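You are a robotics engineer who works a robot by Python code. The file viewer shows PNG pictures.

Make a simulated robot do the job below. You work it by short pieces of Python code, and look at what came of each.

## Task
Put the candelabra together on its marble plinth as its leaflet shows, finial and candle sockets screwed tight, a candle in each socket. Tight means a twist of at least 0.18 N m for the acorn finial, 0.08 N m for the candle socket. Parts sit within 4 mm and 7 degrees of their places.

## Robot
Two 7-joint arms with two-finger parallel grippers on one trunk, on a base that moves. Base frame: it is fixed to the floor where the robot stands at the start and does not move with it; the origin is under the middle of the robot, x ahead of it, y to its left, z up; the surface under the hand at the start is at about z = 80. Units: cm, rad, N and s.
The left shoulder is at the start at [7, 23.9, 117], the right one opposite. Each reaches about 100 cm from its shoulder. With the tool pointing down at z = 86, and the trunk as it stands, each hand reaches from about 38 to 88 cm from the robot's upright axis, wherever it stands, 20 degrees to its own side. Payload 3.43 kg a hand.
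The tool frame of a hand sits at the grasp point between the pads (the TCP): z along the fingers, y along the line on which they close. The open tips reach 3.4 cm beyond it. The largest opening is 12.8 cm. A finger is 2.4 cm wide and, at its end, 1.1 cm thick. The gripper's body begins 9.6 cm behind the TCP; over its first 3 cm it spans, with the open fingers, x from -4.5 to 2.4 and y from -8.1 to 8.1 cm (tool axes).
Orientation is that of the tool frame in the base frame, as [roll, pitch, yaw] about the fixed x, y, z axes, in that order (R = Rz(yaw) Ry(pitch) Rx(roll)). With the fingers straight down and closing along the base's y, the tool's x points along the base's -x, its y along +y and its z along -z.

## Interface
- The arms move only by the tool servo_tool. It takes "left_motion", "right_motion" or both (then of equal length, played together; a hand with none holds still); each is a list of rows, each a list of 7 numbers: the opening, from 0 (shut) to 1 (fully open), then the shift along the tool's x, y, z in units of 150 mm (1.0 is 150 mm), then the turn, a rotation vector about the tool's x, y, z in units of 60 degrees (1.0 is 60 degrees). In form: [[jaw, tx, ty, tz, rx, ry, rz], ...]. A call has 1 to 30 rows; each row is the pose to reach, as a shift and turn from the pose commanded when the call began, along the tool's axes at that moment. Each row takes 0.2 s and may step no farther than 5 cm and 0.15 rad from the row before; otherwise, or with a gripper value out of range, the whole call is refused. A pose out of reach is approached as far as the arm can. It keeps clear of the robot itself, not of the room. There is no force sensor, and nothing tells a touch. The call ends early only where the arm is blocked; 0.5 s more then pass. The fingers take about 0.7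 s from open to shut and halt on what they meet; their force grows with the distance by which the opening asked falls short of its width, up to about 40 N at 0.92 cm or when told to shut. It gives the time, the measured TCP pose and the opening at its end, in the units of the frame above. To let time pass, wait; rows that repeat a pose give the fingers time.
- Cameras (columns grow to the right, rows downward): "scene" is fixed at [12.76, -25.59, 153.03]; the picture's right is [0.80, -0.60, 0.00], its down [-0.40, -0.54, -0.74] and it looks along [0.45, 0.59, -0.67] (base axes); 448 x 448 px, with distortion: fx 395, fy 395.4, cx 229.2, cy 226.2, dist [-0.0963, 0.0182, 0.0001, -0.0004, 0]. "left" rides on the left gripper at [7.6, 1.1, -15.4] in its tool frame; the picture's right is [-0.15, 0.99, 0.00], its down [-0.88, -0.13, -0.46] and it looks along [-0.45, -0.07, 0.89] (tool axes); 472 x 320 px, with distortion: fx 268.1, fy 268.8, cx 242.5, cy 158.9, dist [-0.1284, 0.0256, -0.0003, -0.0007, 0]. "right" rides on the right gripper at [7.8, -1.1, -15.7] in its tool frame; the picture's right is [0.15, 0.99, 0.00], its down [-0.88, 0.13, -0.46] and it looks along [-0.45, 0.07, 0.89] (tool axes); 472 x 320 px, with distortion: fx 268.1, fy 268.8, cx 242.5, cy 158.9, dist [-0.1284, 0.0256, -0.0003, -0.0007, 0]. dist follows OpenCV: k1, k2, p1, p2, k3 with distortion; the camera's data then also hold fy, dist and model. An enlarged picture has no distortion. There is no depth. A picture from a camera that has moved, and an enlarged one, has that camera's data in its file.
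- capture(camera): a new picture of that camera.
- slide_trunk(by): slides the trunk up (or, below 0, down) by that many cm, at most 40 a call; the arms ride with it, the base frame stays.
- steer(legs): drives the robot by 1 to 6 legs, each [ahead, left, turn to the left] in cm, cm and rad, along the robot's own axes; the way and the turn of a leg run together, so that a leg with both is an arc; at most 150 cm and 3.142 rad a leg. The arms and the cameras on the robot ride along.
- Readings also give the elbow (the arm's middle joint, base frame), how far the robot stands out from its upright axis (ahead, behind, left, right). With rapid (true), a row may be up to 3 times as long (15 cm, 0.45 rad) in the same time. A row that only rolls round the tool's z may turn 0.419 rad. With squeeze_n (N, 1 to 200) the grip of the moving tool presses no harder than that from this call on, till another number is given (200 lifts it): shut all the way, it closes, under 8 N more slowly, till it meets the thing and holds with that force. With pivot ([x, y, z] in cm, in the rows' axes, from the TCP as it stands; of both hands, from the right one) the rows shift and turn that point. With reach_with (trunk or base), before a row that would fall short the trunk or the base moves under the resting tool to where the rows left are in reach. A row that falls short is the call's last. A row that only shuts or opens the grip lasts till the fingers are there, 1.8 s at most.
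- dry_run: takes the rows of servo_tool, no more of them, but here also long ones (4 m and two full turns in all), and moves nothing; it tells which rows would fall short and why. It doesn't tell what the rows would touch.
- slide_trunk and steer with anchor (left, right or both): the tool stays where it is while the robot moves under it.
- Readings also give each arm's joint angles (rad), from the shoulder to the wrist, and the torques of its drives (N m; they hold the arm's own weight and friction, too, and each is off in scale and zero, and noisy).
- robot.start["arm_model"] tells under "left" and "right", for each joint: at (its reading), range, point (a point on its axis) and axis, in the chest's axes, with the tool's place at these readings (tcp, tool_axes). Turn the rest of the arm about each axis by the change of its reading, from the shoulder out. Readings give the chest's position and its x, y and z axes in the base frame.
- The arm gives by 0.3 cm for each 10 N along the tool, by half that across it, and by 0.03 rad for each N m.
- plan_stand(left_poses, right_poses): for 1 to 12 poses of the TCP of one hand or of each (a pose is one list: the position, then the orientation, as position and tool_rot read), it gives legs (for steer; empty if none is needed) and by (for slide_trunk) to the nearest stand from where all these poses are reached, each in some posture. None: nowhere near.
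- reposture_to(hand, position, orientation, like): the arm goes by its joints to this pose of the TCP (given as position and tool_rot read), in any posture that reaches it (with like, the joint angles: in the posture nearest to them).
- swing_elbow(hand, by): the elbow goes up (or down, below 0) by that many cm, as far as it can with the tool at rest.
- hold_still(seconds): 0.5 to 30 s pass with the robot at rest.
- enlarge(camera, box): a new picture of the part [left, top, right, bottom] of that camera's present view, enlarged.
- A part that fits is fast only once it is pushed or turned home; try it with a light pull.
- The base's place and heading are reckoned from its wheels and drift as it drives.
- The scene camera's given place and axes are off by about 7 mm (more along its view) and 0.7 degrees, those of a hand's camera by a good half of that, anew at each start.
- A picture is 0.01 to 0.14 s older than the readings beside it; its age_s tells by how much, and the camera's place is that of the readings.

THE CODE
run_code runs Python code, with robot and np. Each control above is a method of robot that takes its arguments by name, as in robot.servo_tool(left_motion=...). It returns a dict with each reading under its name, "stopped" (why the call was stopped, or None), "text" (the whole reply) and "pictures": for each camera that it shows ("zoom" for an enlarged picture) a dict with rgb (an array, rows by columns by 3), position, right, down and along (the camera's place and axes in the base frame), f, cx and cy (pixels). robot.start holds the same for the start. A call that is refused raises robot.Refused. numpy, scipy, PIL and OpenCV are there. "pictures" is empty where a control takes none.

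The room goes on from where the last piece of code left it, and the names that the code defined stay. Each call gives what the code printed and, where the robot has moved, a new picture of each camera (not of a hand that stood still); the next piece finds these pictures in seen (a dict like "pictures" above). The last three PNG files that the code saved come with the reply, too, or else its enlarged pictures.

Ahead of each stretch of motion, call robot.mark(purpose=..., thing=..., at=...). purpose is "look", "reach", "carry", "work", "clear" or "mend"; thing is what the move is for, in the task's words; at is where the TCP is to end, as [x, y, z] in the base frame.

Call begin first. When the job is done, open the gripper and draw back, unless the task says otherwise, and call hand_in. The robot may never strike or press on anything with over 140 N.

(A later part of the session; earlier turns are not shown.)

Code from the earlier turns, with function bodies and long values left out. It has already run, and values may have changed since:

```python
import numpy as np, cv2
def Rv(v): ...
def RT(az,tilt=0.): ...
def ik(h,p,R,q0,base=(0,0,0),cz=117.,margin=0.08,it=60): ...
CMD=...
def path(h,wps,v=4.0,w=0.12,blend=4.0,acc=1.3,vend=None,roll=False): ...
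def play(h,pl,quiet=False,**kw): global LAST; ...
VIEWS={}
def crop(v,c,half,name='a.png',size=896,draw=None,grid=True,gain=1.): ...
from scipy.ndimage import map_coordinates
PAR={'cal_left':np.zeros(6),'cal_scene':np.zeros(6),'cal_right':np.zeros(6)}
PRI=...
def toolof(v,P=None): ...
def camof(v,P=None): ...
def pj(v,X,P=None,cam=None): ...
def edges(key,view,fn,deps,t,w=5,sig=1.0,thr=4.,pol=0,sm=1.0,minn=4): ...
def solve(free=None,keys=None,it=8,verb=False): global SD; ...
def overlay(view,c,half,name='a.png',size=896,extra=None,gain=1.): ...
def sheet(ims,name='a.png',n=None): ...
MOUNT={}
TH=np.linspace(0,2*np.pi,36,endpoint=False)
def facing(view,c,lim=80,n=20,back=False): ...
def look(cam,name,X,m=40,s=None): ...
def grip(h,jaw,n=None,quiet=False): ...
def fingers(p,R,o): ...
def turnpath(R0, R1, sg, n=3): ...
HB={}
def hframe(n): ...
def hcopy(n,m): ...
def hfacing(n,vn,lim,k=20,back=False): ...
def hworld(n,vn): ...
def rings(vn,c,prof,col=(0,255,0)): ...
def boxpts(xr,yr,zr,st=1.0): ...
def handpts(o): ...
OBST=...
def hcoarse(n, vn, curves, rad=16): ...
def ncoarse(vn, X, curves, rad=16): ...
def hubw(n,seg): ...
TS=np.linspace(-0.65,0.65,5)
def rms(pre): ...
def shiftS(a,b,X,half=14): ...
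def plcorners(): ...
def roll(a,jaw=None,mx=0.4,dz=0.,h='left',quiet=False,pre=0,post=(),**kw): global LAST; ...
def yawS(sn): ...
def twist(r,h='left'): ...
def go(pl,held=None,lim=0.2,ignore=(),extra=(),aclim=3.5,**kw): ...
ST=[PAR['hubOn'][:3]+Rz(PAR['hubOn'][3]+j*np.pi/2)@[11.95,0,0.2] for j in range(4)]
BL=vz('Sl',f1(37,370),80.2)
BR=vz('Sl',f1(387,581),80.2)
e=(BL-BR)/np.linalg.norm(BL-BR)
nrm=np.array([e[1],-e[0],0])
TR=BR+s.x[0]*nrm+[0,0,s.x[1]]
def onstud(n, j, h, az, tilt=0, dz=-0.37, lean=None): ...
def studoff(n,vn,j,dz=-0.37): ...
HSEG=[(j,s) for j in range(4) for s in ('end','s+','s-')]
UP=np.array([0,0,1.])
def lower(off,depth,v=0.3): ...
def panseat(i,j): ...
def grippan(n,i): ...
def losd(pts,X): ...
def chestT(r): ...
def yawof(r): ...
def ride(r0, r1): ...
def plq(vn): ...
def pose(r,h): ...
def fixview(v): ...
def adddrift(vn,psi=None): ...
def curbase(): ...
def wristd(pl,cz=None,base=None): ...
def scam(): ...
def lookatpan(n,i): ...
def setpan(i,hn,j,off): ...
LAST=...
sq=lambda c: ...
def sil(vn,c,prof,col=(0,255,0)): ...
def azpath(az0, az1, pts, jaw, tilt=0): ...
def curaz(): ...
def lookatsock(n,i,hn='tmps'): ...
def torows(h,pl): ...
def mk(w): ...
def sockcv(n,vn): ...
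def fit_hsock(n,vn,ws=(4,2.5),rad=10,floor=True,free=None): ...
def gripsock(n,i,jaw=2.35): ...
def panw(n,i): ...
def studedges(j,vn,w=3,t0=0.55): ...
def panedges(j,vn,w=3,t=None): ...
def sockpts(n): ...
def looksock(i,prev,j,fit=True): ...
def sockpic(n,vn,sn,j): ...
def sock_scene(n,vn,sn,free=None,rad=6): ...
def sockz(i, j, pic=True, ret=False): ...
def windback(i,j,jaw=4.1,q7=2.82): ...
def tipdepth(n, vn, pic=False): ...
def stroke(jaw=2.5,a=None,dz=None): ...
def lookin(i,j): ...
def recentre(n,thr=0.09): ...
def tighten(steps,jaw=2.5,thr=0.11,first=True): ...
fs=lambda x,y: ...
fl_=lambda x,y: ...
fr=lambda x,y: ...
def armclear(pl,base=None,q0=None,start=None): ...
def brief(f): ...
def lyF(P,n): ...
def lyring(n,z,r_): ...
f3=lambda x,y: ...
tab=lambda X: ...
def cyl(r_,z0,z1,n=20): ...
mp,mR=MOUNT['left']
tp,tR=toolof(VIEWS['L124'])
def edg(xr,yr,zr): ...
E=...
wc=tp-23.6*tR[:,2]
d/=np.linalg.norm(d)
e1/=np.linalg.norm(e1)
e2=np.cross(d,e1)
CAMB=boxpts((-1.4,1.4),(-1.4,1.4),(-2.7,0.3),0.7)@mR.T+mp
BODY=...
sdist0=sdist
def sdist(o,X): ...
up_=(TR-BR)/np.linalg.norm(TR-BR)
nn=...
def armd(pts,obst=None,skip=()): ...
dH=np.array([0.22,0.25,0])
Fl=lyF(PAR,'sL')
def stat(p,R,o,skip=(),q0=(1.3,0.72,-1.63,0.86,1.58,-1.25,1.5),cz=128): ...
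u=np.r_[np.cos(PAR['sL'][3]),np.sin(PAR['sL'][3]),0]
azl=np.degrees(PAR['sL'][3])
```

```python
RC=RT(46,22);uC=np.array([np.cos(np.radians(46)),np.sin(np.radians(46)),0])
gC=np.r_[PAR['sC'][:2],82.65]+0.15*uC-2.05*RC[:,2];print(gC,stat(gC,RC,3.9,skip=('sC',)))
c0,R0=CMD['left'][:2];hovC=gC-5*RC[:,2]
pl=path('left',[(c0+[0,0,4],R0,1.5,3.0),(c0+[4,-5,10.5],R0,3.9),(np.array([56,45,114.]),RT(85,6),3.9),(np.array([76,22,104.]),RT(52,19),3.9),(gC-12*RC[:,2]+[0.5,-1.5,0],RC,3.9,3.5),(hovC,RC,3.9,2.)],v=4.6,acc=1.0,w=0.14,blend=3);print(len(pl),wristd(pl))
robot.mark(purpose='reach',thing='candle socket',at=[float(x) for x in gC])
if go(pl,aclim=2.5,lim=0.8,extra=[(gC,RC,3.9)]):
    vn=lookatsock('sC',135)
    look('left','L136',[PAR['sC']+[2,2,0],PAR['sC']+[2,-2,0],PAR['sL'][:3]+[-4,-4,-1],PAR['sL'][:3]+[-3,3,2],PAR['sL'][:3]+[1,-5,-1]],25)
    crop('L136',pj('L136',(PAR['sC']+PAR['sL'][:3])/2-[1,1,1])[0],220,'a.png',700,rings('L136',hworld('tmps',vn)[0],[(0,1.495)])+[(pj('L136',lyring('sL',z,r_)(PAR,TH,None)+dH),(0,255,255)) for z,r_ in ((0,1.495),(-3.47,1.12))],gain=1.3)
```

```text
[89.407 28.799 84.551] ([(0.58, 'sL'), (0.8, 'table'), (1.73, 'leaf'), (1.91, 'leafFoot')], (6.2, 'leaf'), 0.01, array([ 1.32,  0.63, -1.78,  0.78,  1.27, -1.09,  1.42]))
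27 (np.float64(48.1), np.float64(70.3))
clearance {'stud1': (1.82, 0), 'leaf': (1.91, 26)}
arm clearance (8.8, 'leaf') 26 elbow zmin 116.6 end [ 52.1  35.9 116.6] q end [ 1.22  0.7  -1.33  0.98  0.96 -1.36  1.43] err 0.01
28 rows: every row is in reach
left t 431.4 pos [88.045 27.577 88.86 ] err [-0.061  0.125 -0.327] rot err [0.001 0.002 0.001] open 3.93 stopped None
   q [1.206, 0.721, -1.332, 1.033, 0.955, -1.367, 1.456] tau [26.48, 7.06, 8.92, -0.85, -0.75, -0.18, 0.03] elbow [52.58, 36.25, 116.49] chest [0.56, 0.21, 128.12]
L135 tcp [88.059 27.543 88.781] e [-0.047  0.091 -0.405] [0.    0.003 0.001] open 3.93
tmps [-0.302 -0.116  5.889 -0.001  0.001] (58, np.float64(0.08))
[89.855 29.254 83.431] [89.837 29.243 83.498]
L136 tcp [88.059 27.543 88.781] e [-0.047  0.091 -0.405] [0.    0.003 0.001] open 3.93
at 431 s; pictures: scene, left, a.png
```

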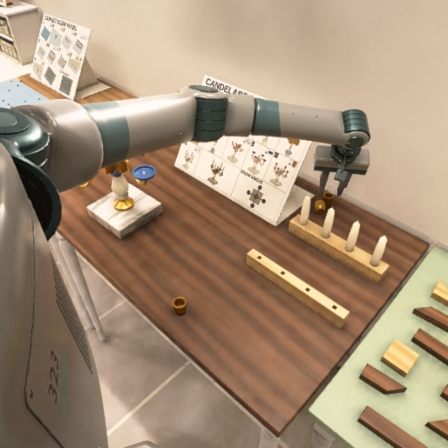

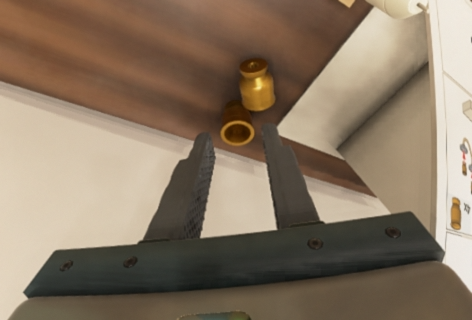

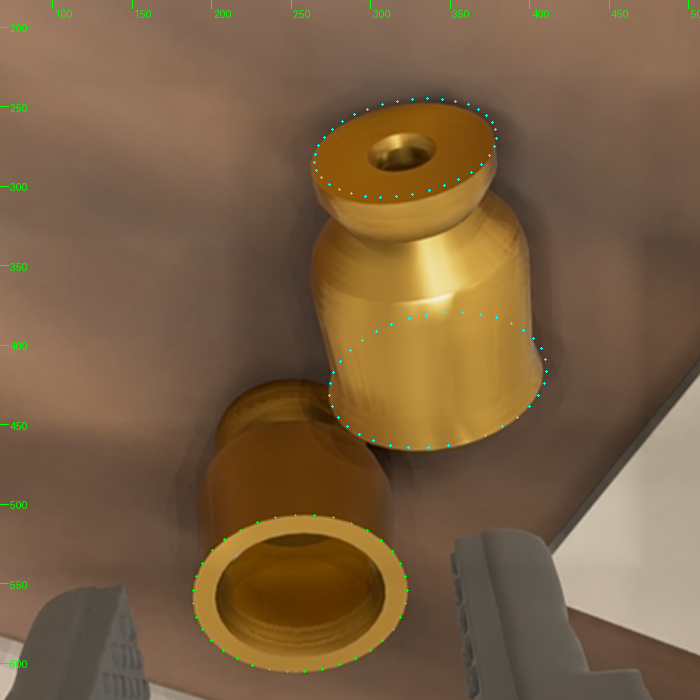

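```python
d_=PAR['tmps'][:3]-np.array([-0.18,0,6.21]);g=gC+0.7*(RC@d_);print(RC@d_)
pl=path('left',[(g-2.5*RC[:,2],RC,3.9,2.),(g,RC,3.9,1.0)],acc=0.6,blend=1)
if go(pl,aclim=1.5,lim=0.3):
    vn=lookatsock('sC',137)
    if np.abs(PAR['tmps'][:2]-[-0.18,0]).max()<0.3:
        r=grip('left',0.);robot.mark(purpose='carry',thing='candle socket',at=[37.7,71.2,104])
        c0=CMD['left'][0].copy();play('left',path('left',[(c0+[0,0,3.2],None,None,1.0)],acc=0.5))
        OBST.pop('sC');hn,vn='hs138','L138'
        look('left',vn,[pose(LAST,'left')[0]+d_ for d_ in ([3,3,0],[-2,-2,0],[2,-2,0],[-2,2,0],[0,0,-5.5],[-3,-3,-7])],25);hcopy(hn,'tmps');PAR[hn][1]=0;PRI[hn]=(PAR[hn].copy(),np.array([.15,.1,.15,.02,.04]))
        def fit_tsock(n,vn,rad=10,ws=(4,2.5)):
            cv=sockcv(n,vn);del cv['h'],cv['fl'];cv['ft']=(cv['ft'][0],hfacing(n,vn,70,14))
            if rad:hcoarse(n,vn,[cv['o'],cv['i']],rad)
            for w_ in ws:
                for k_,(fn,t) in cv.items():edges(n+'_'+k_,vn,fn,[n,'sockS'],t,w=w_+(0 if k_ in 'oi' else 1.5),thr=2,minn=3)
                solve([n])
            print(n,PAR[n],rms(n+'_'))
        fit_tsock(hn,vn);overlay(vn,hworld(hn,vn)[0]-[0,0,2],200,'a.png',600,gain=1.3)
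```

```text
[ 0.079 -0.086  0.344]
clearance {'leaf': (1.75, 1), 'sC': (0.32, 6), 'sL': (0.65, 3), 'table': (1.04, 6)}
arm clearance (6.3, 'leaf') 6 elbow zmin 114.9 end [ 52.4  33.5 114.9] q end [ 1.17  0.64 -1.33  0.81  0.96 -1.24  1.35] err 0.01
7 rows: every row is in reach
left t 433.4 pos [89.6   28.845 84.68 ] err [ 0.137  0.107 -0.111] rot err [0.002 0.004 0.001] open 3.93 stopped None
   q [1.164, 0.654, -1.319, 0.848, 0.946, -1.26, 1.37] tau [27.08, 7.44, 8.2, -0.74, -0.63, -0.12, 0.02] elbow [52.79, 33.69, 114.66] chest [0.56, 0.2, 128.12]
L137 tcp [89.608 28.907 84.631] e [ 0.146  0.168 -0.16 ] [0.002 0.003 0.001] open 3.93
tmps [-0.028  0.094  1.3   -0.     0.001] (58, np.float64(0.09))
[89.893 29.344 83.436] [89.837 29.243 83.498]
left t 434.6 pos [89.579 28.895 84.71 ] err [ 0.117  0.156 -0.081] rot err [ 0.002  0.004 -0.001] open 2.78 stopped None
   q [1.166, 0.656, -1.319, 0.85, 0.946, -1.262, 1.37] tau [26.91, 7.9, 8.07, -0.23, -0.73, -0.28, 0.07] elbow [52.86, 34.03, 114.49] chest [0.58, 0.2, 128.12]
left t 436.0 pos [89.569 28.925 87.8  ] err [ 0.106  0.186 -0.191] rot err [0.002 0.004 0.001] open 2.78 stopped None
   q [1.196, 0.689, -1.306, 0.92, 0.946, -1.326, 1.381] tau [27.73, 7.31, 8.85, -0.48, -0.63, -0.26, -0.02] elbow [52.47, 35.17, 116.15] chest [0.57, 0.21, 128.11]
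L138 tcp [89.518 28.865 87.821] e [ 0.055  0.126 -0.17 ] [0.001 0.004 0.001] open 2.78
hs138 [-0.016 -0.007  1.205  0.003  0.008] (72, np.float64(0.21))
at 436 s; pictures: scene, left, a.png
```

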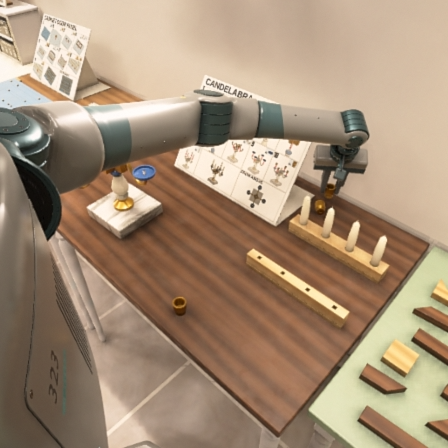

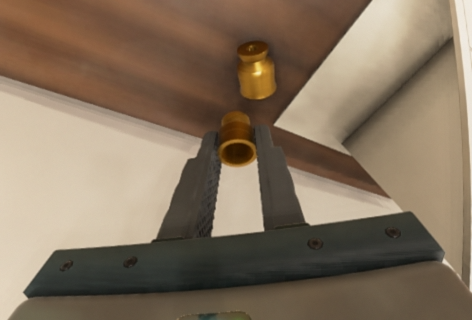

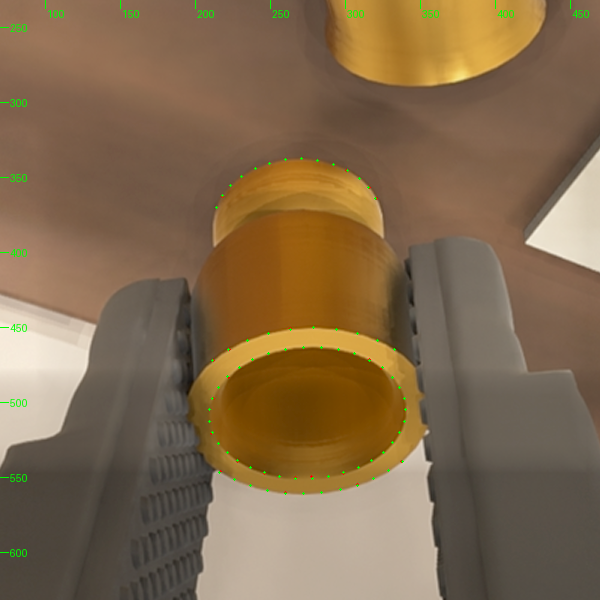

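```python
j=1;c0,R0=CMD['left'][:2]
pl=path('left',[(c0+[-0.3,-3,4],R0,None,1.5),(c0+[-4,-8,12],R0,None,2.2),(np.array([80,19,103.]),R0,None,2.2)],acc=0.35,blend=3);print(len(pl))
if go(pl,sockpts(hn),aclim=2.5,lim=0.5) and LAST['left_opening']>2.5:
    p_,R_=onstud(hn,j,1.45+0.55,85,tilt=22,dz=-3.47,lean=UP);print(p_)
    Rs,ro=turnpath(R0,R_,-1,3)
    pl=path('left',[(np.array([70,28,109.]),Rs[0],None),(np.array([54,51,114.]),Rs[1],None),(p_+[4,0,8],R_,None,3),(p_+[0,0,2.5],R_,None,1.8),(p_,R_,None,0.8)],v=3.6,acc=0.6,w=0.14,blend=4);print(len(pl),wristd(pl))
    if go(pl,sockpts(hn),aclim=3,lim=0.3):
        def looktsock(i,prev,j):
            vn,sn,n='L%d'%i,'S%d'%i,'hs%d'%i;q=PAR['st%d'%j][:3]
            look('left',vn,[q+d_ for d_ in ([3,3,1],[-3,-3,1],[3,-3,1],[-3,3,1],[0,0,7],[2,2,6],[-2,-2,6])],20);look('scene',sn,[q+[0,0,7],q-[0,0,2]],20)
            hcopy(n,prev);PRI[n]=(PAR[n].copy(),np.array([.15,.1,.2,.04,.06]));fit_tsock(n,vn,rad=6)
            pn='panOn%d'%j;t=facing(vn,PAR[pn],75,26)
            d=ncoarse(vn,PAR[pn][:3],[(panw(pn,1),t),(panw(pn,2),t)],16)
            for w_ in (3,2):
                edges(pn+'_i',vn,panw(pn,2),[pn],t,w=w_,thr=2);edges(pn+'_o',vn,panw(pn,1),[pn],t,w=w_,thr=2);solve(['n_'+vn])
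            print(d);return n,vn,sn
        if LAST['left_opening']>2.5:
            hn,vn,sn=looktsock(139,hn,j);studoff(hn,vn,j,-3.47);print(sock_scene(hn,vn,sn));off=studoff(hn,vn,j,-3.47);sockpic(hn,vn,sn,j)
```

```text
17
clearance {'leaf': (1.34, 0), 'sL': (0.89, 0)}
arm clearance (7.1, 'leaf') 0 elbow zmin 116.2 end [ 52.3  38.5 121.5] q end [ 1.33  0.77 -1.27  1.49  1.01 -1.75  1.71] err 0.01
17 rows: every row is in reach
left t 439.9 pos [ 80.195  19.172 102.89 ] err [ 0.195  0.172 -0.11 ] rot err [0.002 0.004 0.001] open 2.78 stopped None
   q [1.344, 0.785, -1.285, 1.517, 1.023, -1.759, 1.733] tau [25.68, 5.49, 11.2, -0.15, -0.71, -0.41, 0.09] elbow [52.73, 38.68, 122.1] chest [0.55, 0.19, 128.17]
[ 37.639  70.775 105.451]
32 (np.float64(44.0), np.float64(60.4))
clearance {'stud1': (0.47, 31), 'panOn1': (0.77, 31), 'armOnb1': (1.87, 31)}
arm clearance (12.3, 'finOn') 9 elbow zmin 121.9 end [  3.3  62.5 132.5] q end [ 1.38  2.18 -1.54  2.01  1.23 -1.43  1.66] err 0.02
30 rows: every row is in reach
left t 447.6 pos [ 37.641  70.955 105.37 ] err [ 0.002  0.18  -0.081] rot err [-0.005  0.007 -0.003] open 2.78 stopped None
   q [1.454, 2.19, -1.562, 2.021, 1.21, -1.482, 1.635] tau [-4.78, 4.75, 10.5, -2.76, -0.8, -0.23, 0.03] elbow [3.48, 62.98, 131.03] chest [0.45, 0.54, 128.25]
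L139 tcp [ 37.561  70.986 105.301] e [-0.078  0.211 -0.151] [-0.005  0.006 -0.002] open 2.78
hs139 [-0.018 -0.013  1.213  0.004  0.008] (72, np.float64(0.28))
[8. 6.]
bottom - tip [0.028 0.066 0.337] axis [0.005 0.005] stud [-0.002  0.   ] n [ 0.124 -0.128 -0.053 -0.    -0.    -0.   ]
(array([ 0., -1.]), (67, np.float64(0.29)))
bottom - tip [0.019 0.005 0.436] axis [0.006 0.004] stud [-0.002  0.   ] n [ 0.118 -0.19   0.045 -0.     0.    -0.   ]
at 448 s; pictures: scene, left, a.png
```

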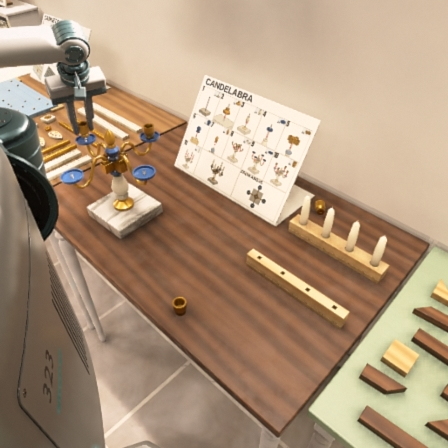

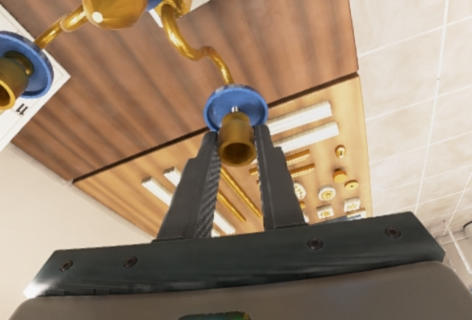

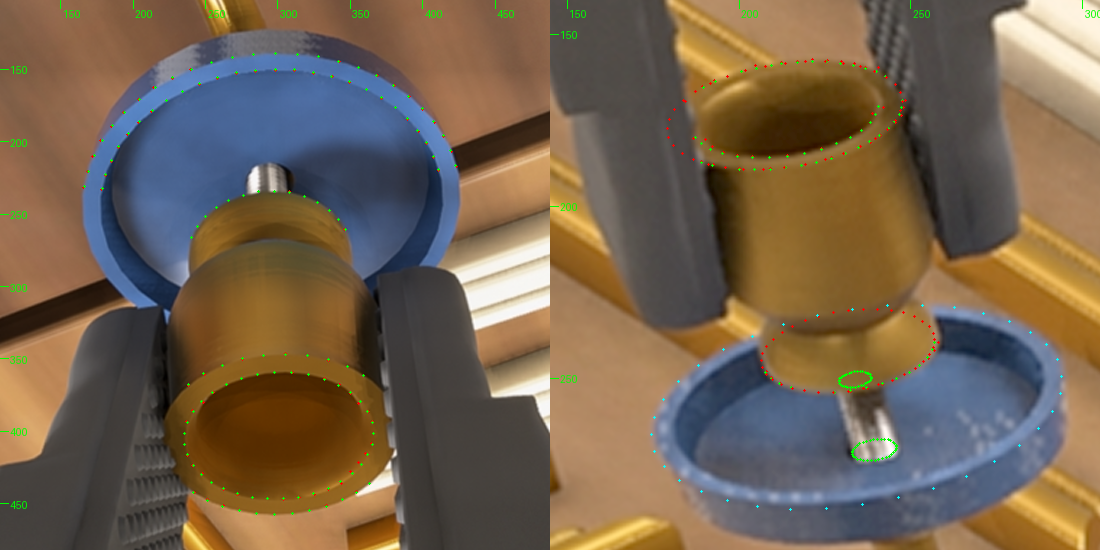

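```python
robot.mark(purpose='work',thing='candle socket',at=[37.7,71.2,103.8])
c0=CMD['left'][0].copy()
play('left',path('left',[(c0+[-0.04,0.03,-0.3],None,None,0.25),(c0+[-0.04,0.03,-1.17],None,None,0.25)],acc=0.3,blend=0.05))
hn,vn,sn=looktsock(140,hn,j);print(sock_scene(hn,vn,sn));off=studoff(hn,vn,j,-3.47);sockpic(hn,vn,sn,j)
```

```text
left t 449.1 pos [ 37.64   71.005 104.2  ] err [ 0.041  0.2   -0.081] rot err [-0.006  0.003 -0.003] open 2.78 stopped None
   q [1.456, 2.189, -1.592, 2.018, 1.199, -1.456, 1.644] tau [-4.83, 5.67, 10.44, -3.2, -0.89, -0.43, 0.03] elbow [3.86, 62.88, 130.61] chest [0.44, 0.5, 128.25]
L140 tcp [ 37.642  70.93  104.178] e [ 0.043  0.125 -0.104] [-0.009  0.002 -0.002] open 2.78
hs140 [-0.025 -0.011  1.201 -0.007  0.019] (71, np.float64(0.31))
[2. 7.]
(array([ 1., -3.]), (50, np.float64(1.06)))
bottom - tip [-0.027 -0.16  -0.588] axis [0.005 0.023] stud [-0.002  0.   ] n [-0.015 -0.231  0.132 -0.     0.001  0.   ]
at 449 s; pictures: scene, left, a.png
```

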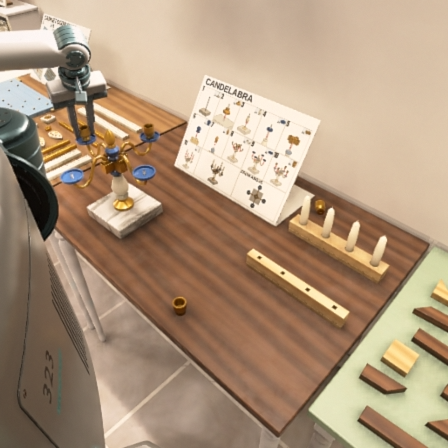

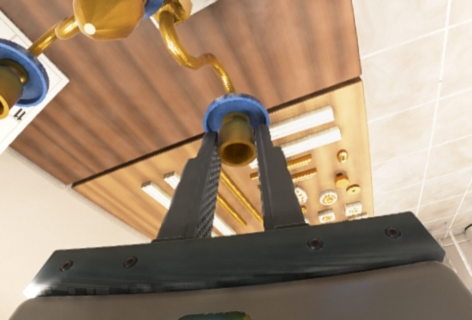

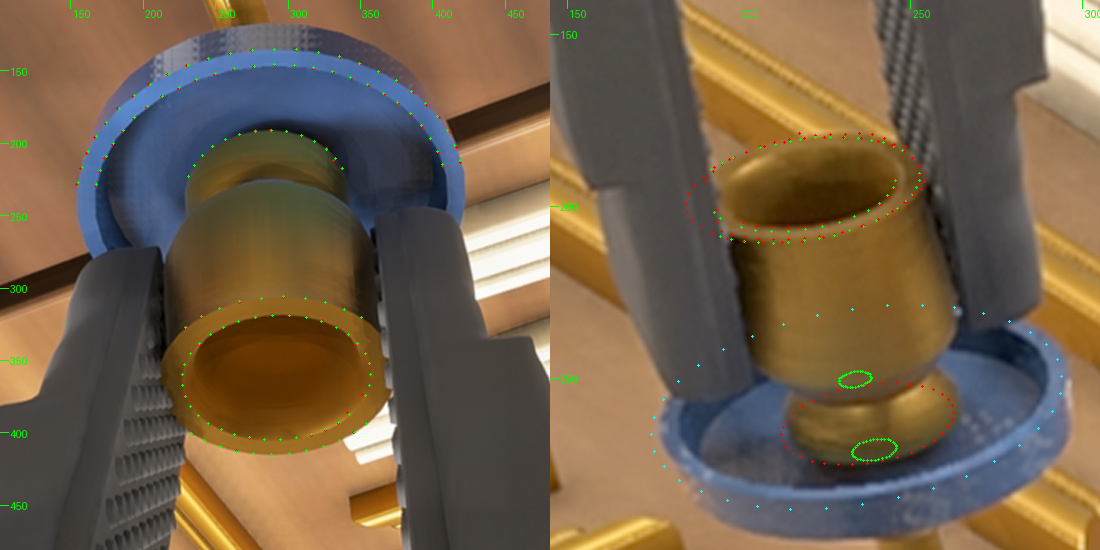

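```python
grip('left',4.2,quiet=True)
c0,R0=CMD['left'][:2];q=PAR['st1'][:3];p1=np.array([q[0]-0.03,q[1]+0.02,104.15]);az0=curaz()
wp=[(c0+(p1-c0)*f,RT(az0+(168-az0)*f,22*(1-f)),4.2) for f in (0.25,0.5,0.75,1)]
pl=path('left',wp,w=0.145,acc=0.9,blend=0.05);print(len(pl))
OBST['sockOn1']=('c',q[0],q[1],1.5,99.5,103.2)
if go(pl,lim=0.15,ignore=('stud1',)):
    hn,vn=lookin(141,1);im=tipdepth(hn,vn,True);sheet([im,overlay(vn,q+[0,0,3],170,None,350)])
```

```text
15
clearance {'stud1': (0.86, 9), 'panOn1': (0.53, 5), 'sockOn1': (0.43, 6), 'armOnb1': (1.7, 10)}
arm clearance (14.4, 'finOn') 0 elbow zmin 127.3 end [  4.8  63.4 127.3] q end [ 1.62  2.14 -1.6   1.71  1.55 -1.59  2.79] err 0.01
15 rows: every row is in reach
left t 453.0 pos [ 37.885  71.408 104.05 ] err [ 0.221  0.147 -0.1  ] rot err [0.    0.004 0.   ] open 4.16 stopped None
   q [1.62, 2.145, -1.597, 1.714, 1.545, -1.592, 2.789] tau [-5.26, 0.21, 10.97, -1.59, -0.35, -0.13, 0.08] elbow [5.3, 63.41, 127.45] chest [0.44, 0.54, 128.29]
L141 tcp [ 37.794  71.437 103.982] e [ 0.129  0.176 -0.168] [0.001 0.003 0.   ] open 4.16
hs141 [-0.066 -0.005  0.868 -0.018 -0.006] (58, np.float64(0.26))
hs141 [-0.07  -0.006  0.877 -0.021 -0.001] (84, np.float64(0.23))
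tip under floor 0.545 (contrast 16) -> gap about 0.335
at 453 s; pictures: scene, left, a.png
```

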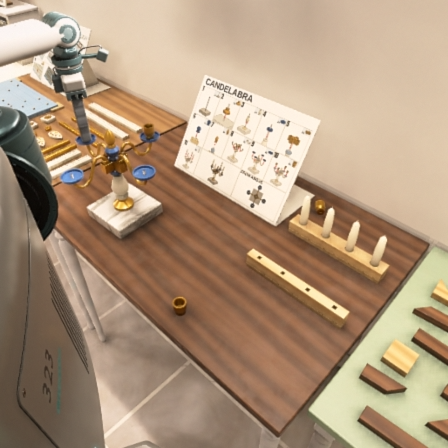

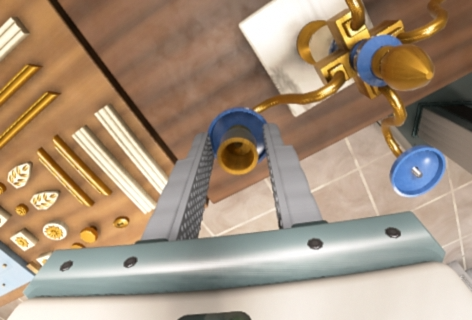

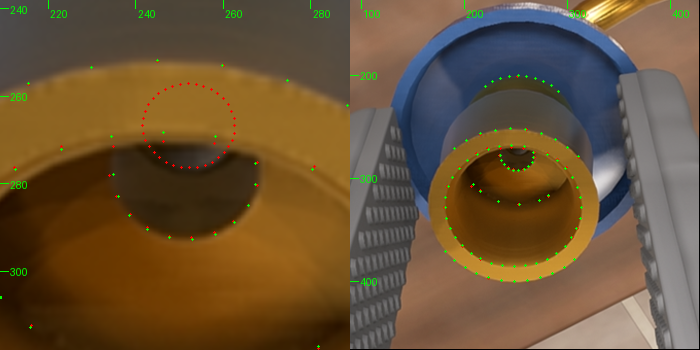

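```python
stroke(2.45,dz=0.18)
ims=[]
hn,vn=windback(142,1);ims.append(tipdepth(hn,vn,True));recentre(hn,0.13)
stroke(2.45)
hn,vn=windback(143,1);ims.append(tipdepth(hn,vn,True));sheet(ims)
```

```text
twist (0.0, -0.0033, 2.74, -2.857) z err -0.08
L142 tcp [ 37.862  71.49  103.829] e [ 0.198  0.229 -0.141] [-0.002  0.001  0.002] open 4.17
hs142 [-0.033  0.066  0.763 -0.02  -0.001] (58, np.float64(0.27))
hs142 [-0.036  0.065  0.777 -0.023  0.008] (84, np.float64(0.31))
tip under floor 0.890 (contrast 12) -> gap about 0.680
twist (-0.03, 0.0047, 2.75, -2.854) z err -0.14
L143 tcp [ 37.802  71.303 103.712] e [ 0.138  0.042 -0.167] [-0.008  0.008  0.002] open 4.14
hs143 [-0.088 -0.028  0.844 -0.019 -0.004] (58, np.float64(0.25))
hs143 [-0.101 -0.032  0.875 -0.024  0.006] (87, np.float64(0.24))
tip under floor 0.820 (contrast 11) -> gap about 0.610
at 471 s; pictures: scene, a.png
```

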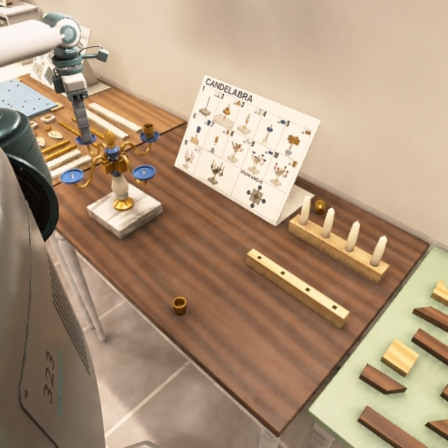

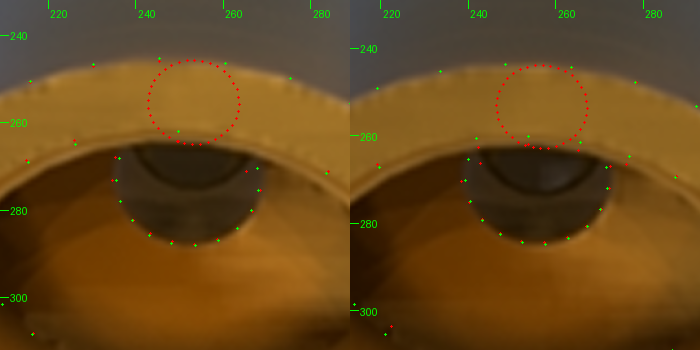

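```python
stroke(2.45,dz=0.05)
hn,vn=windback(144,1);im=tipdepth(hn,vn,True);recentre(hn,0.13)
print(tighten([1.6,0.8,0.8,0.6,0.6,0.6,0.6],jaw=2.2,thr=0.125))
hn,vn=lookin(145,1);sheet([im,tipdepth(hn,vn,True)])
```

```text
twist (-0.07, -0.0013, 2.74, -2.854) z err -0.02
L144 tcp [ 37.699  71.44  103.73 ] e [ 0.035  0.179 -0.1  ] [-0.004  0.002  0.003] open 4.12
hs144 [ 0.043  0.006  0.848 -0.02  -0.001] (58, np.float64(0.23))
hs144 [ 0.035  0.003  0.868 -0.023  0.007] (84, np.float64(0.23))
tip under floor 0.900 (contrast 9) -> gap about 0.690
1.6 (-0.04, -0.0074, 2.71, 1.225)
0.8 (-0.05, -0.0025, 2.78, 0.422)
0.8 (-0.05, -0.0043, 2.74, -0.374)
0.6 (-0.07, -0.0043, 2.74, -0.97)
0.6 (-0.08, -0.0053, 2.74, -1.569)
0.6 (0.02, -0.0002, 2.75, -2.175)
0.6 (-0.09, -0.0063, 2.79, -2.768)
False
L145 tcp [ 37.815  71.316 103.766] e [ 0.151  0.055 -0.063] [-0.005 -0.001  0.007] open 2.79
hs145 [ 0.26   0.004  0.825 -0.002 -0.016] (58, np.float64(0.4))
hs145 [ 0.248  0.002  0.862 -0.007 -0.003] (88, np.float64(0.38))
tip under floor 1.000 (contrast 7) -> gap about 0.790
at 490 s; pictures: scene, left, a.png
```

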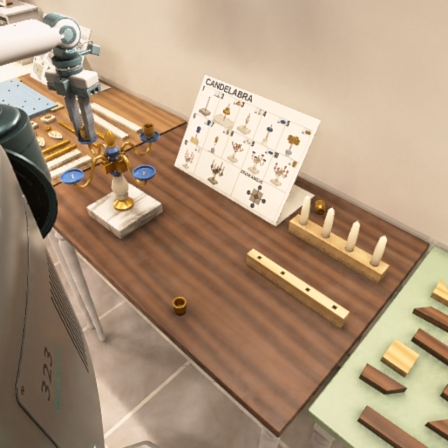

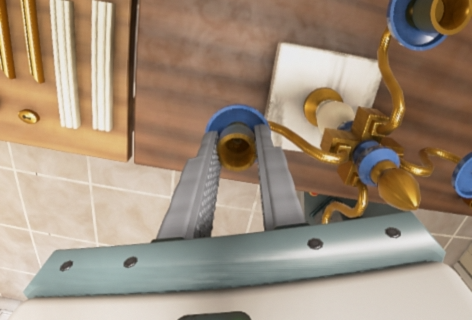

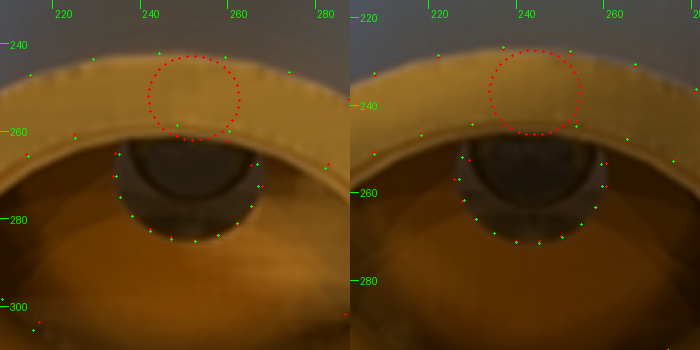

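```python
def rimprof(n,vn,r0,N=720,w=0.06):
    v=VIEWS[vn];t=np.linspace(0,2*np.pi,N,endpoint=False);rs=r0+np.linspace(-w,w,25);tp,tR=toolof(v);F=hframe(n)
    ex_=np.array([1.,0,0])-F[0,2]*F[:,2];ex_/=np.linalg.norm(ex_);ey_=np.cross(F[:,2],ex_)
    im=cv2.GaussianBlur(v['rgb'].astype(np.float32),(0,0),0.7);I=[]
    for r_ in rs:
        u=pj(v,(PAR[n][:3]+r_*(np.cos(t)[:,None]*ex_+np.sin(t)[:,None]*ey_))@tR.T+tp);I.append(np.stack([map_coordinates(im[...,c_],[u[:,1],u[:,0]],order=1) for c_ in range(3)],1))
    G=np.linalg.norm(np.gradient(np.array(I),axis=0),axis=2)**3;return t,(G*rs[:,None]).sum(0)/G.sum(0)-r0
def facet(n,vn,show=False):
    out=[]
    for r0,m in ((1.495,lambda t:abs(np.cos(t))>0.55),(1.185,lambda t:np.ones(len(t),bool))):
        t,d=rimprof(n,vn,r0);k=m(t);d=d-np.convolve(np.r_[d[-30:],d,d[:30]],np.ones(61)/61,'same')[30:-30];d=np.clip(d,-.012,.012)
        H={h:(d[k]*np.exp(-1j*h*t[k])).mean() for h in range(12,50)};hb=max(H,key=lambda h:abs(H[h]));out.append((hb,round(abs(H[hb])*1e3,1),round(float(np.angle(H[hb])),2)))
    return out
for n_ in ('hs114','hs116','hs117','hs118','hs119','hs120','hs122','hs141','hs142','hs143','hs144','hs145'):print(n_,facet(n_,'L'+n_[2:]))
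def bore(n):
    vn='L'+n[2:];c,F=hworld(n,vn);u=pj(vn,c+F@[0,0,PAR['sockS'][4]])[0];im=cv2.getRectSubPix(VIEWS[vn]['rgb'],(44,44),tuple(map(float,u))).astype(np.float32).mean(2)
    im=np.clip((im-np.percentile(im,2))/max(25,np.percentile(im[14:38,10:34],97)-np.percentile(im,2))*200,0,255);return cv2.resize(im,(264,264),interpolation=cv2.INTER_CUBIC).clip(0,255).astype(np.uint8)
from PIL import Image
Image.fromarray(np.vstack([np.hstack([bore(n_) for n_ in r_]) for r_ in (('hs116','hs118','hs119','hs120','hs122'),('hs141','hs142','hs143','hs144','hs145'))])).save('a.png')
```

```text
hs114 [(32, np.float64(1.0), -2.15), (32, np.float64(1.0), -2.09)]
hs116 [(32, np.float64(1.3), 2.62), (12, np.float64(1.2), -0.65)]
hs117 [(38, np.float64(1.1), 2.85), (16, np.float64(1.1), -0.79)]
hs118 [(32, np.float64(1.1), 1.63), (12, np.float64(1.0), -0.48)]
hs119 [(16, np.float64(1.8), -0.05), (12, np.float64(1.1), 1.87)]
hs120 [(17, np.float64(0.7), -0.36), (13, np.float64(1.3), -0.45)]
hs122 [(32, np.float64(1.3), -0.31), (14, np.float64(1.5), -0.87)]
hs141 [(32, np.float64(1.1), 2.84), (12, np.float64(1.0), 2.89)]
hs142 [(32, np.float64(1.2), 1.87), (32, np.float64(0.9), 1.74)]
hs143 [(32, np.float64(1.2), 0.46), (13, np.float64(0.9), 2.52)]
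hs144 [(32, np.float64(1.3), -0.52), (32, np.float64(0.8), -0.54)]
hs145 [(32, np.float64(1.2), 2.18), (16, np.float64(1.3), 0.78)]
at 490 s; pictures: a.png
```

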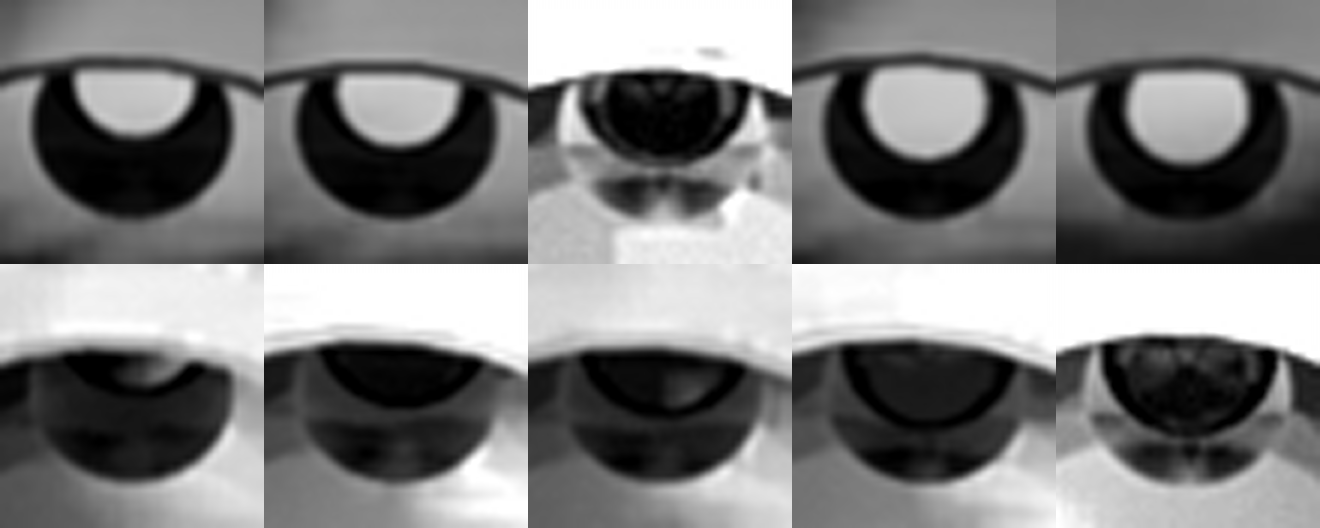

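```python
def phase(n,vn):
    z=0
    for r0,m,wt in ((1.495,lambda t:abs(np.cos(t))>0.55,1.5),(1.185,lambda t:np.ones(len(t),bool),1)):
        t,d=rimprof(n,vn,r0);k=m(t);d=d-np.convolve(np.r_[d[-30:],d,d[:30]],np.ones(61)/61,'same')[30:-30];d=np.clip(d,-.012,.012);z+=wt*(d[k]*np.exp(-32j*t[k])).mean()
    return round(abs(z)*1e3,1),round(float(np.angle(z)),2)
import io,contextlib
def quietly(f,*a,**k):
    with contextlib.redirect_stdout(io.StringIO()):return f(*a,**k)
CNT=[146]
def peek(j):
    i=CNT[0];CNT[0]+=1;n,vn=quietly(lookin,i,j);quietly(fit_hsock,n,vn,rad=0,ws=(3,2));print('   ',n,PAR[n][:3],'facet',phase(n,vn));return n
hn,vn=windback(CNT[0],1,q7=0.4);CNT[0]+=1;recentre(hn,0.13)
r=grip('left',0.,quiet=True);print('closed',twist(r));ns=[peek(1)]
for a in (0.5,0.5,0.5,0.5):
    r=roll(a,0.,quiet=True);t=twist(r);print(a,t);ns.append(peek(1))
    if t[0]<-0.15:break
Image.fromarray(np.hstack([bore(n_) for n_ in ns])).save('a.png')
```

```text
L146 tcp [ 37.719  71.482 103.637] e [ 0.055  0.222 -0.193] [-0.005  0.006 -0.002] open 4.08
hs146 [ 0.09  -0.022  0.863 -0.017  0.003] (58, np.float64(0.17))
closed (0.05, 0.0035, 2.77, 0.382)
    hs147 [0.1   0.007 0.87 ] facet (np.float64(3.1), 0.78)
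0.5 (-0.32, -0.0134, 2.82, -0.099)
    hs148 [-0.42   0.003  0.876] facet (np.float64(2.7), 0.07)
at 496 s; pictures: scene, left, a.png
```

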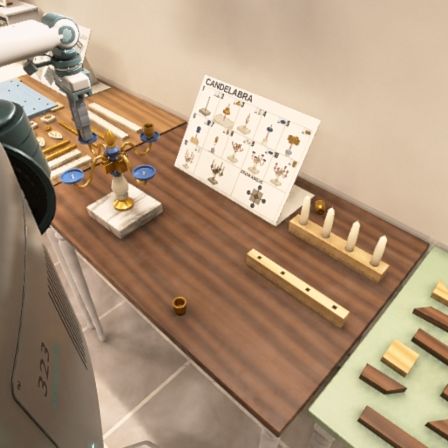

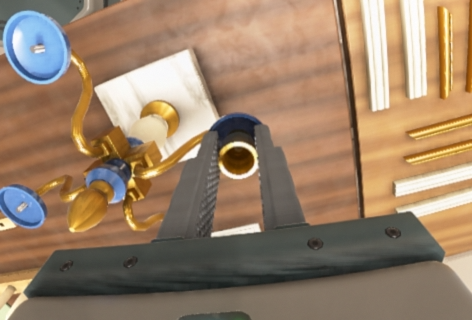

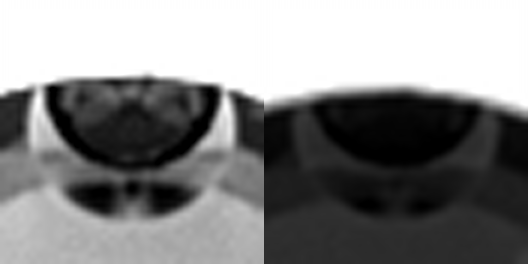

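```python
robot.mark(purpose='clear',thing='candle socket',at=[37.7,71.2,103.8])
r=grip('left',4.6);OBST['sockOn1']=('c',PAR['st1'][0],PAR['st1'][1],1.55,99,102.8)
def checkall(sn,ext=9):
    look('scene',sn,list(plcorners())+ST+[x+[0,0,ext] for x in ST],20);print('plinth shift px',np.round(yawS(sn),1).tolist())
    dr_=[(pj(sn,panw('panOn%d'%j_,1)(PAR,TH,None)),(0,255,0)) for j_ in range(4)]+[(pj(sn,hubw('hubOn',s)(PAR,TS,None)),(0,255,255)) for s in HSEG]
    sheet([crop(sn,pj(sn,PAR['st%d'%j_][:3]+[0,0,1.5])[0],80,None,400,dr_,gain=1.3) for j_ in range(4)]+[crop(sn,pj(sn,PAR['hubOn'][:3])[0],100,None,400,dr_,gain=1.3)],n=3)
checkall('S149')
look('scene','S150',[PAR['sL'][:3]+[2,2,2],PAR['sL'][:3]-[5,5,2]],15);print(shiftS('S134','S150',PAR['sL'][:3]-[2.3,2.5,0]))
```

```text
left t 496.7 pos [ 37.776  71.377 103.62 ] err [ 0.111  0.116 -0.21 ] rot err [0.    0.005 0.002] open 4.59 stopped None
   q [1.646, 2.147, -1.634, 1.714, 1.529, -1.578, -0.105] tau [-5.34, -0.44, 10.79, -1.46, -0.29, -0.19, 0.07] elbow [5.55, 63.31, 127.45] chest [0.35, 0.48, 129.13]
plinth shift px [[-0.30000001192092896, 0.10000000149011612], [-0.30000001192092896, -0.0], [-0.30000001192092896, -0.20000000298023224]]
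[0.12 0.31]
at 497 s; pictures: scene, left, a.png
```

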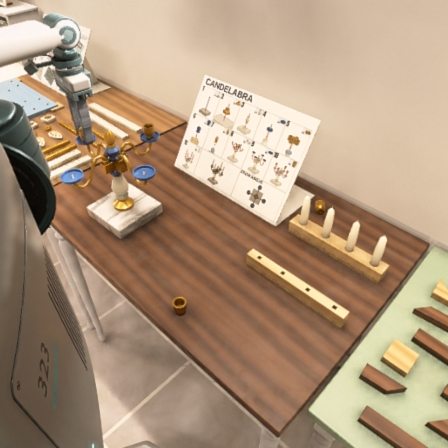

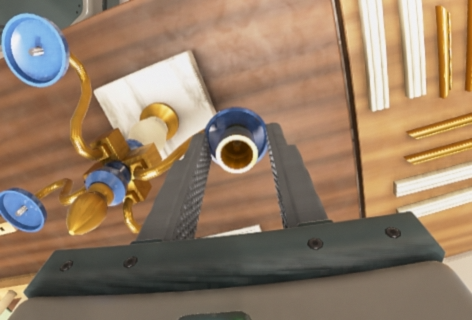

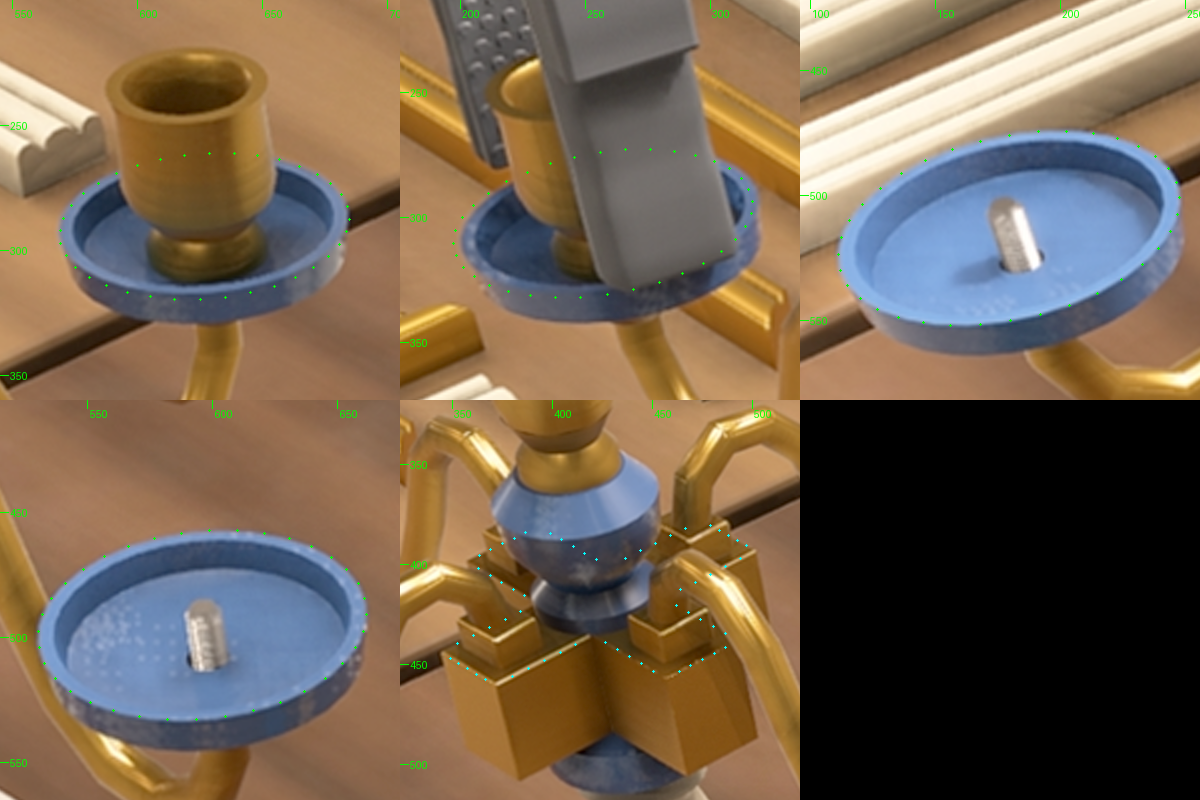

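```python
PAR['sLh']=PAR['sL']+np.r_[dH,0,0];PAR['sLh'][2]=81.5;PRI['sLh']=(PAR['sLh'].copy(),np.array([.3,.3,.08,.1,.015]))
for w_ in (5,3,2):
    edges('sLh_f','L136',lyring('sLh',-3.47,1.128),['sLh'],TH,w=w_,thr=2);edges('sLh_l','L136',lyring('sLh',0,1.495),['sLh'],np.pi+np.radians(np.linspace(-80,55,20)),w=w_,thr=2);solve(['sLh'])
print(PAR['sLh'],np.degrees(PAR['sLh'][3]),rms('sLh'))
azl=np.degrees(PAR['sLh'][3]);u=np.r_[np.cos(PAR['sLh'][3]),np.sin(PAR['sLh'][3]),0]
def lygrasp(tl,lean,cam=180,n='sLh',zlow=80.1,o=3.8):
    azl=np.degrees(PAR[n][3]);u=np.r_[np.cos(PAR[n][3]),np.sin(PAR[n][3]),0]
    R=Rv(u*np.radians(lean))@Rv(np.cross(UP,u)*np.radians(-tl))@RT(azl+cam,0);c=PAR[n][:3]-0.95*u;p=c-2.5*R[:,2]
    zmin=(fingers(p,R,o)[:,2]).min();return p+R[:,2]*(zmin-zlow)/-R[2,2],R
for tl,lean in ((10,6),(12,5),(14,4),(15,5),(18,3),(20,2),(22,0),(25,0)):
    p,R=lygrasp(tl,lean);s_=stat(p,R,3.8,skip=('sL','table'),q0=(1.17,.65,-1.32,.85,.95,-1.26,0));dep=[round(3.4-(R.T@(PAR['sLh'][:3]-x*u-p))[2],2) for x in (0,1.8)]
    print(tl,lean,'depth lip,belly',dep,s_[0][:3],s_[1],s_[2],s_[3])
```

```text
[86.976 29.495 81.417  0.828 -0.003] 47.43200313115839 (56, np.float64(0.18))
10 6 depth lip,belly [np.float64(0.67), np.float64(0.98)] [(0.8, 'wall'), (1.21, 'leaf'), (1.55, 'leafFoot')] (4.9, 'leaf') 0.01 [ 1.18  0.57 -1.27  0.62  1.11 -1.38 -1.97]
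12 5 depth lip,belly [np.float64(0.65), np.float64(1.02)] [(1.16, 'leaf'), (1.53, 'leafFoot'), (1.6, 'wall')] (5.3, 'leaf') 0.0 [ 1.17  0.6  -1.28  0.71  1.08 -1.37 -1.9 ]
14 4 depth lip,belly [np.float64(0.64), np.float64(1.07)] [(1.12, 'leaf'), (1.52, 'leafFoot'), (2.4, 'wall')] (5.7, 'leaf') 0.01 [ 1.16  0.63 -1.28  0.79  1.05 -1.36 -1.84]
15 5 depth lip,belly [np.float64(0.55), np.float64(1.02)] [(1.42, 'leaf'), (1.59, 'leafFoot'), (2.48, 'wall')] (6.3, 'leaf') 0.01 [ 1.16  0.62 -1.29  0.79  1.03 -1.37 -1.83]
18 3 depth lip,belly [np.float64(0.56), np.float64(1.12)] [(1.27, 'leaf'), (1.53, 'leafFoot'), (2.55, 'cand0')] (6.9, 'leaf') 0.0 [ 1.14  0.66 -1.3   0.9   0.99 -1.35 -1.75]
20 2 depth lip,belly [np.float64(0.55), np.float64(1.17)] [(1.23, 'leaf'), (1.51, 'leafFoot'), (2.15, 'cand0')] (7.3, 'leaf') 0.0 [ 1.13  0.68 -1.31  0.95  0.95 -1.33 -1.7 ]
22 0 depth lip,belly [np.float64(0.6), np.float64(1.27)] [(1.03, 'leaf'), (1.44, 'leafFoot'), (1.6, 'cand0')] (7.6, 'leaf') 0.0 [ 1.11  0.71 -1.32  1.02  0.92 -1.31 -1.64]
25 0 depth lip,belly [np.float64(0.52), np.float64(1.28)] [(1.27, 'cand0'), (1.37, 'leaf'), (1.49, 'leafFoot')] (7.6, 'wick1') 0.01 [ 1.11  0.72 -1.34  1.06  0.86 -1.31 -1.58]
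at 497 s; pictures: none, as the robot has not moved
```

```python
gL,RL=lygrasp(12,5,zlow=80.03);Fs=lyF(PAR,'sLh');PAR['hl0']=np.r_[RL.T@(PAR['sLh'][:3]-gL),0,0];HB['hl0']=RL.T@Fs;print(gL,PAR['hl0'],HB['hl0'][:,2])
def levelpose(n,j,h,d):
    a=hframe(n)[:,2];R=RT(d+180,-90);a0=R@a;c_=np.cross(a0,UP);R=Rv(c_/max(np.linalg.norm(c_),1e-9)*np.arcsin(np.linalg.norm(c_)))@R
    return PAR['st%d'%j][:3]+[0,0,h]-R@(PAR[n][:3]+hframe(n)@[0,0,-3.47]),R
p,R=levelpose('hl0',3,1.9,20);print(p,R.round(2))
for j in (3,2):
    for d in (-20,0,20,40,60):
        p,R=levelpose('hl0',j,1.9,d);X=handpts(2.8)@R.T+p;dd=sorted((round(float(sdist(ob,X).min()),2),n) for n,ob in OBST.items() if n[-1]!=str(j))
        out=[]
        for cz in (128,138):
            best=None
            for q0 in ([1.5,1.9,-1.8,2.2,1.5,-1.0,-2],[1.5,1.9,-1.8,2.2,0,-1.0,0],[1.2,1.9,-2.2,2.2,-1,1.0,1],[1.2,1.9,-2.2,2.2,2.5,-1.0,-2.5]):
                q,e_,pts=ik('left',p,R,np.array(q0),curbase(),cz)
                if best is None or e_<best[1]-0.05:best=(q,e_,pts)
            out.append((round(best[1],2),best[0].round(1).tolist(),best[2][3].round().tolist(),armd(best[2])))
        print(j,d,dd[0],'wrist',(p-23.6*R[:,2]).round(),out)
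```

```text
[86.14  28.272 83.834] [0.929 0.    2.678 0.    0.   ] [0.977 0.    0.211]
[ 40.84   47.032 102.828] [[-0.2   0.34  0.92]
 [-0.07 -0.94  0.33]
 [ 0.98  0.    0.21]]
3 -20 (-0.84, 'stud2') wrist [19. 57. 98.] [(0.01, [1.0, 1.8, -2.5, 2.0, -1.9, -1.6, -0.3], [17.0, 64.0, 131.0], (1.8, 'panOn2')), (0.82, [0.7, 1.5, -2.5, 1.8, -1.7, -1.9, -0.3], [28.0, 61.0, 131.0], (1.6, 'panOn2'))]
3 0 (-0.27, 'panOn2') wrist [18. 48. 98.] [(0.0, [0.9, 1.7, -2.5, 2.2, -1.5, -1.9, -0.6], [22.0, 63.0, 128.0], (5.3, 'panOn2')), (3.12, [0.8, 1.5, -2.5, 2.0, -1.4, -1.9, -0.5], [28.0, 61.0, 132.0], (5.0, 'panOn2'))]
3 20 (4.18, 'panOn2') wrist [19. 39. 98.] [(3.34, [1.0, 1.7, -2.5, 2.4, -1.3, -1.9, -0.8], [22.0, 63.0, 128.0], (8.5, 'panOn2')), (6.36, [0.9, 1.5, -2.5, 2.2, -1.2, -1.9, -0.6], [28.0, 61.0, 133.0], (8.8, 'panOn2'))]
3 40 (6.75, 'hubOn') wrist [24. 31. 98.] [(7.96, [1.1, 1.7, -2.5, 2.4, -1.1, -1.9, -0.8], [22.0, 63.0, 127.0], (8.2, 'panOn2')), (0.01, [-0.6, 0.9, -0.5, 2.2, -1.3, -1.9, -1.2], [10.0, 57.0, 115.0], (11.0, 'panOn2'))]
3 60 (6.96, 'hubOn') wrist [30. 26. 98.] [(12.82, [1.3, 1.7, -2.5, 2.4, -0.8, -1.9, -0.9], [21.0, 63.0, 127.0], (8.2, 'panOn2')), (0.0, [-0.5, 0.7, -0.3, 2.1, -1.3, -1.9, -1.5], [8.0, 50.0, 106.0], (10.1, 'sA'))]
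2 -20 (7.23, 'hubOn') wrist [ 5. 66. 98.] [(2.35, [1.5, 2.5, -2.5, 1.7, 0.6, 1.3, -2.7], [-10.0, 57.0, 128.0], (17.3, 'panOn2')), (6.87, [1.8, 2.5, -2.5, 1.5, 0.2, 1.3, -2.4], [-9.0, 57.0, 129.0], (18.0, 'panOn2'))]
2 0 (7.89, 'hubOn') wrist [ 3. 57. 98.] [(5.87, [1.3, 2.5, -2.5, 2.0, -2.2, -1.1, 0.1], [-10.0, 57.0, 134.0], (16.1, 'panOn2')), (8.45, [0.4, 1.6, -2.5, 2.0, -1.5, -1.9, -0.3], [23.0, 63.0, 137.0], (15.7, 'panOn2'))]
2 20 (8.08, 'hubOn') wrist [ 5. 48. 98.] [(7.07, [0.6, 1.9, -2.5, 2.3, -1.4, -1.9, -0.4], [17.0, 63.0, 136.0], (15.2, 'panOn2')), (9.89, [0.5, 1.7, -2.5, 2.2, -1.2, -1.9, -0.3], [23.0, 63.0, 138.0], (15.6, 'panOn2'))]
2 40 (7.4, 'hubOn') wrist [ 9. 40. 98.] [(8.73, [0.7, 1.9, -2.5, 2.4, -1.1, -1.9, -0.5], [15.0, 63.0, 136.0], (14.0, 'panOn2')), (11.46, [0.7, 1.7, -2.5, 2.3, -0.9, -1.9, -0.4], [22.0, 63.0, 139.0], (15.6, 'panOn2'))]
2 60 (6.93, 'hubOn') wrist [16. 35. 98.] [(11.68, [0.9, 1.9, -2.5, 2.4, -0.8, -1.9, -0.5], [13.0, 64.0, 134.0], (10.7, 'panOn2')), (13.09, [0.9, 1.7, -2.5, 2.4, -0.5, -1.9, -0.4], [20.0, 64.0, 139.0], (15.0, 'panOn2'))]
at 497 s; pictures: none, as the robot has not moved
```

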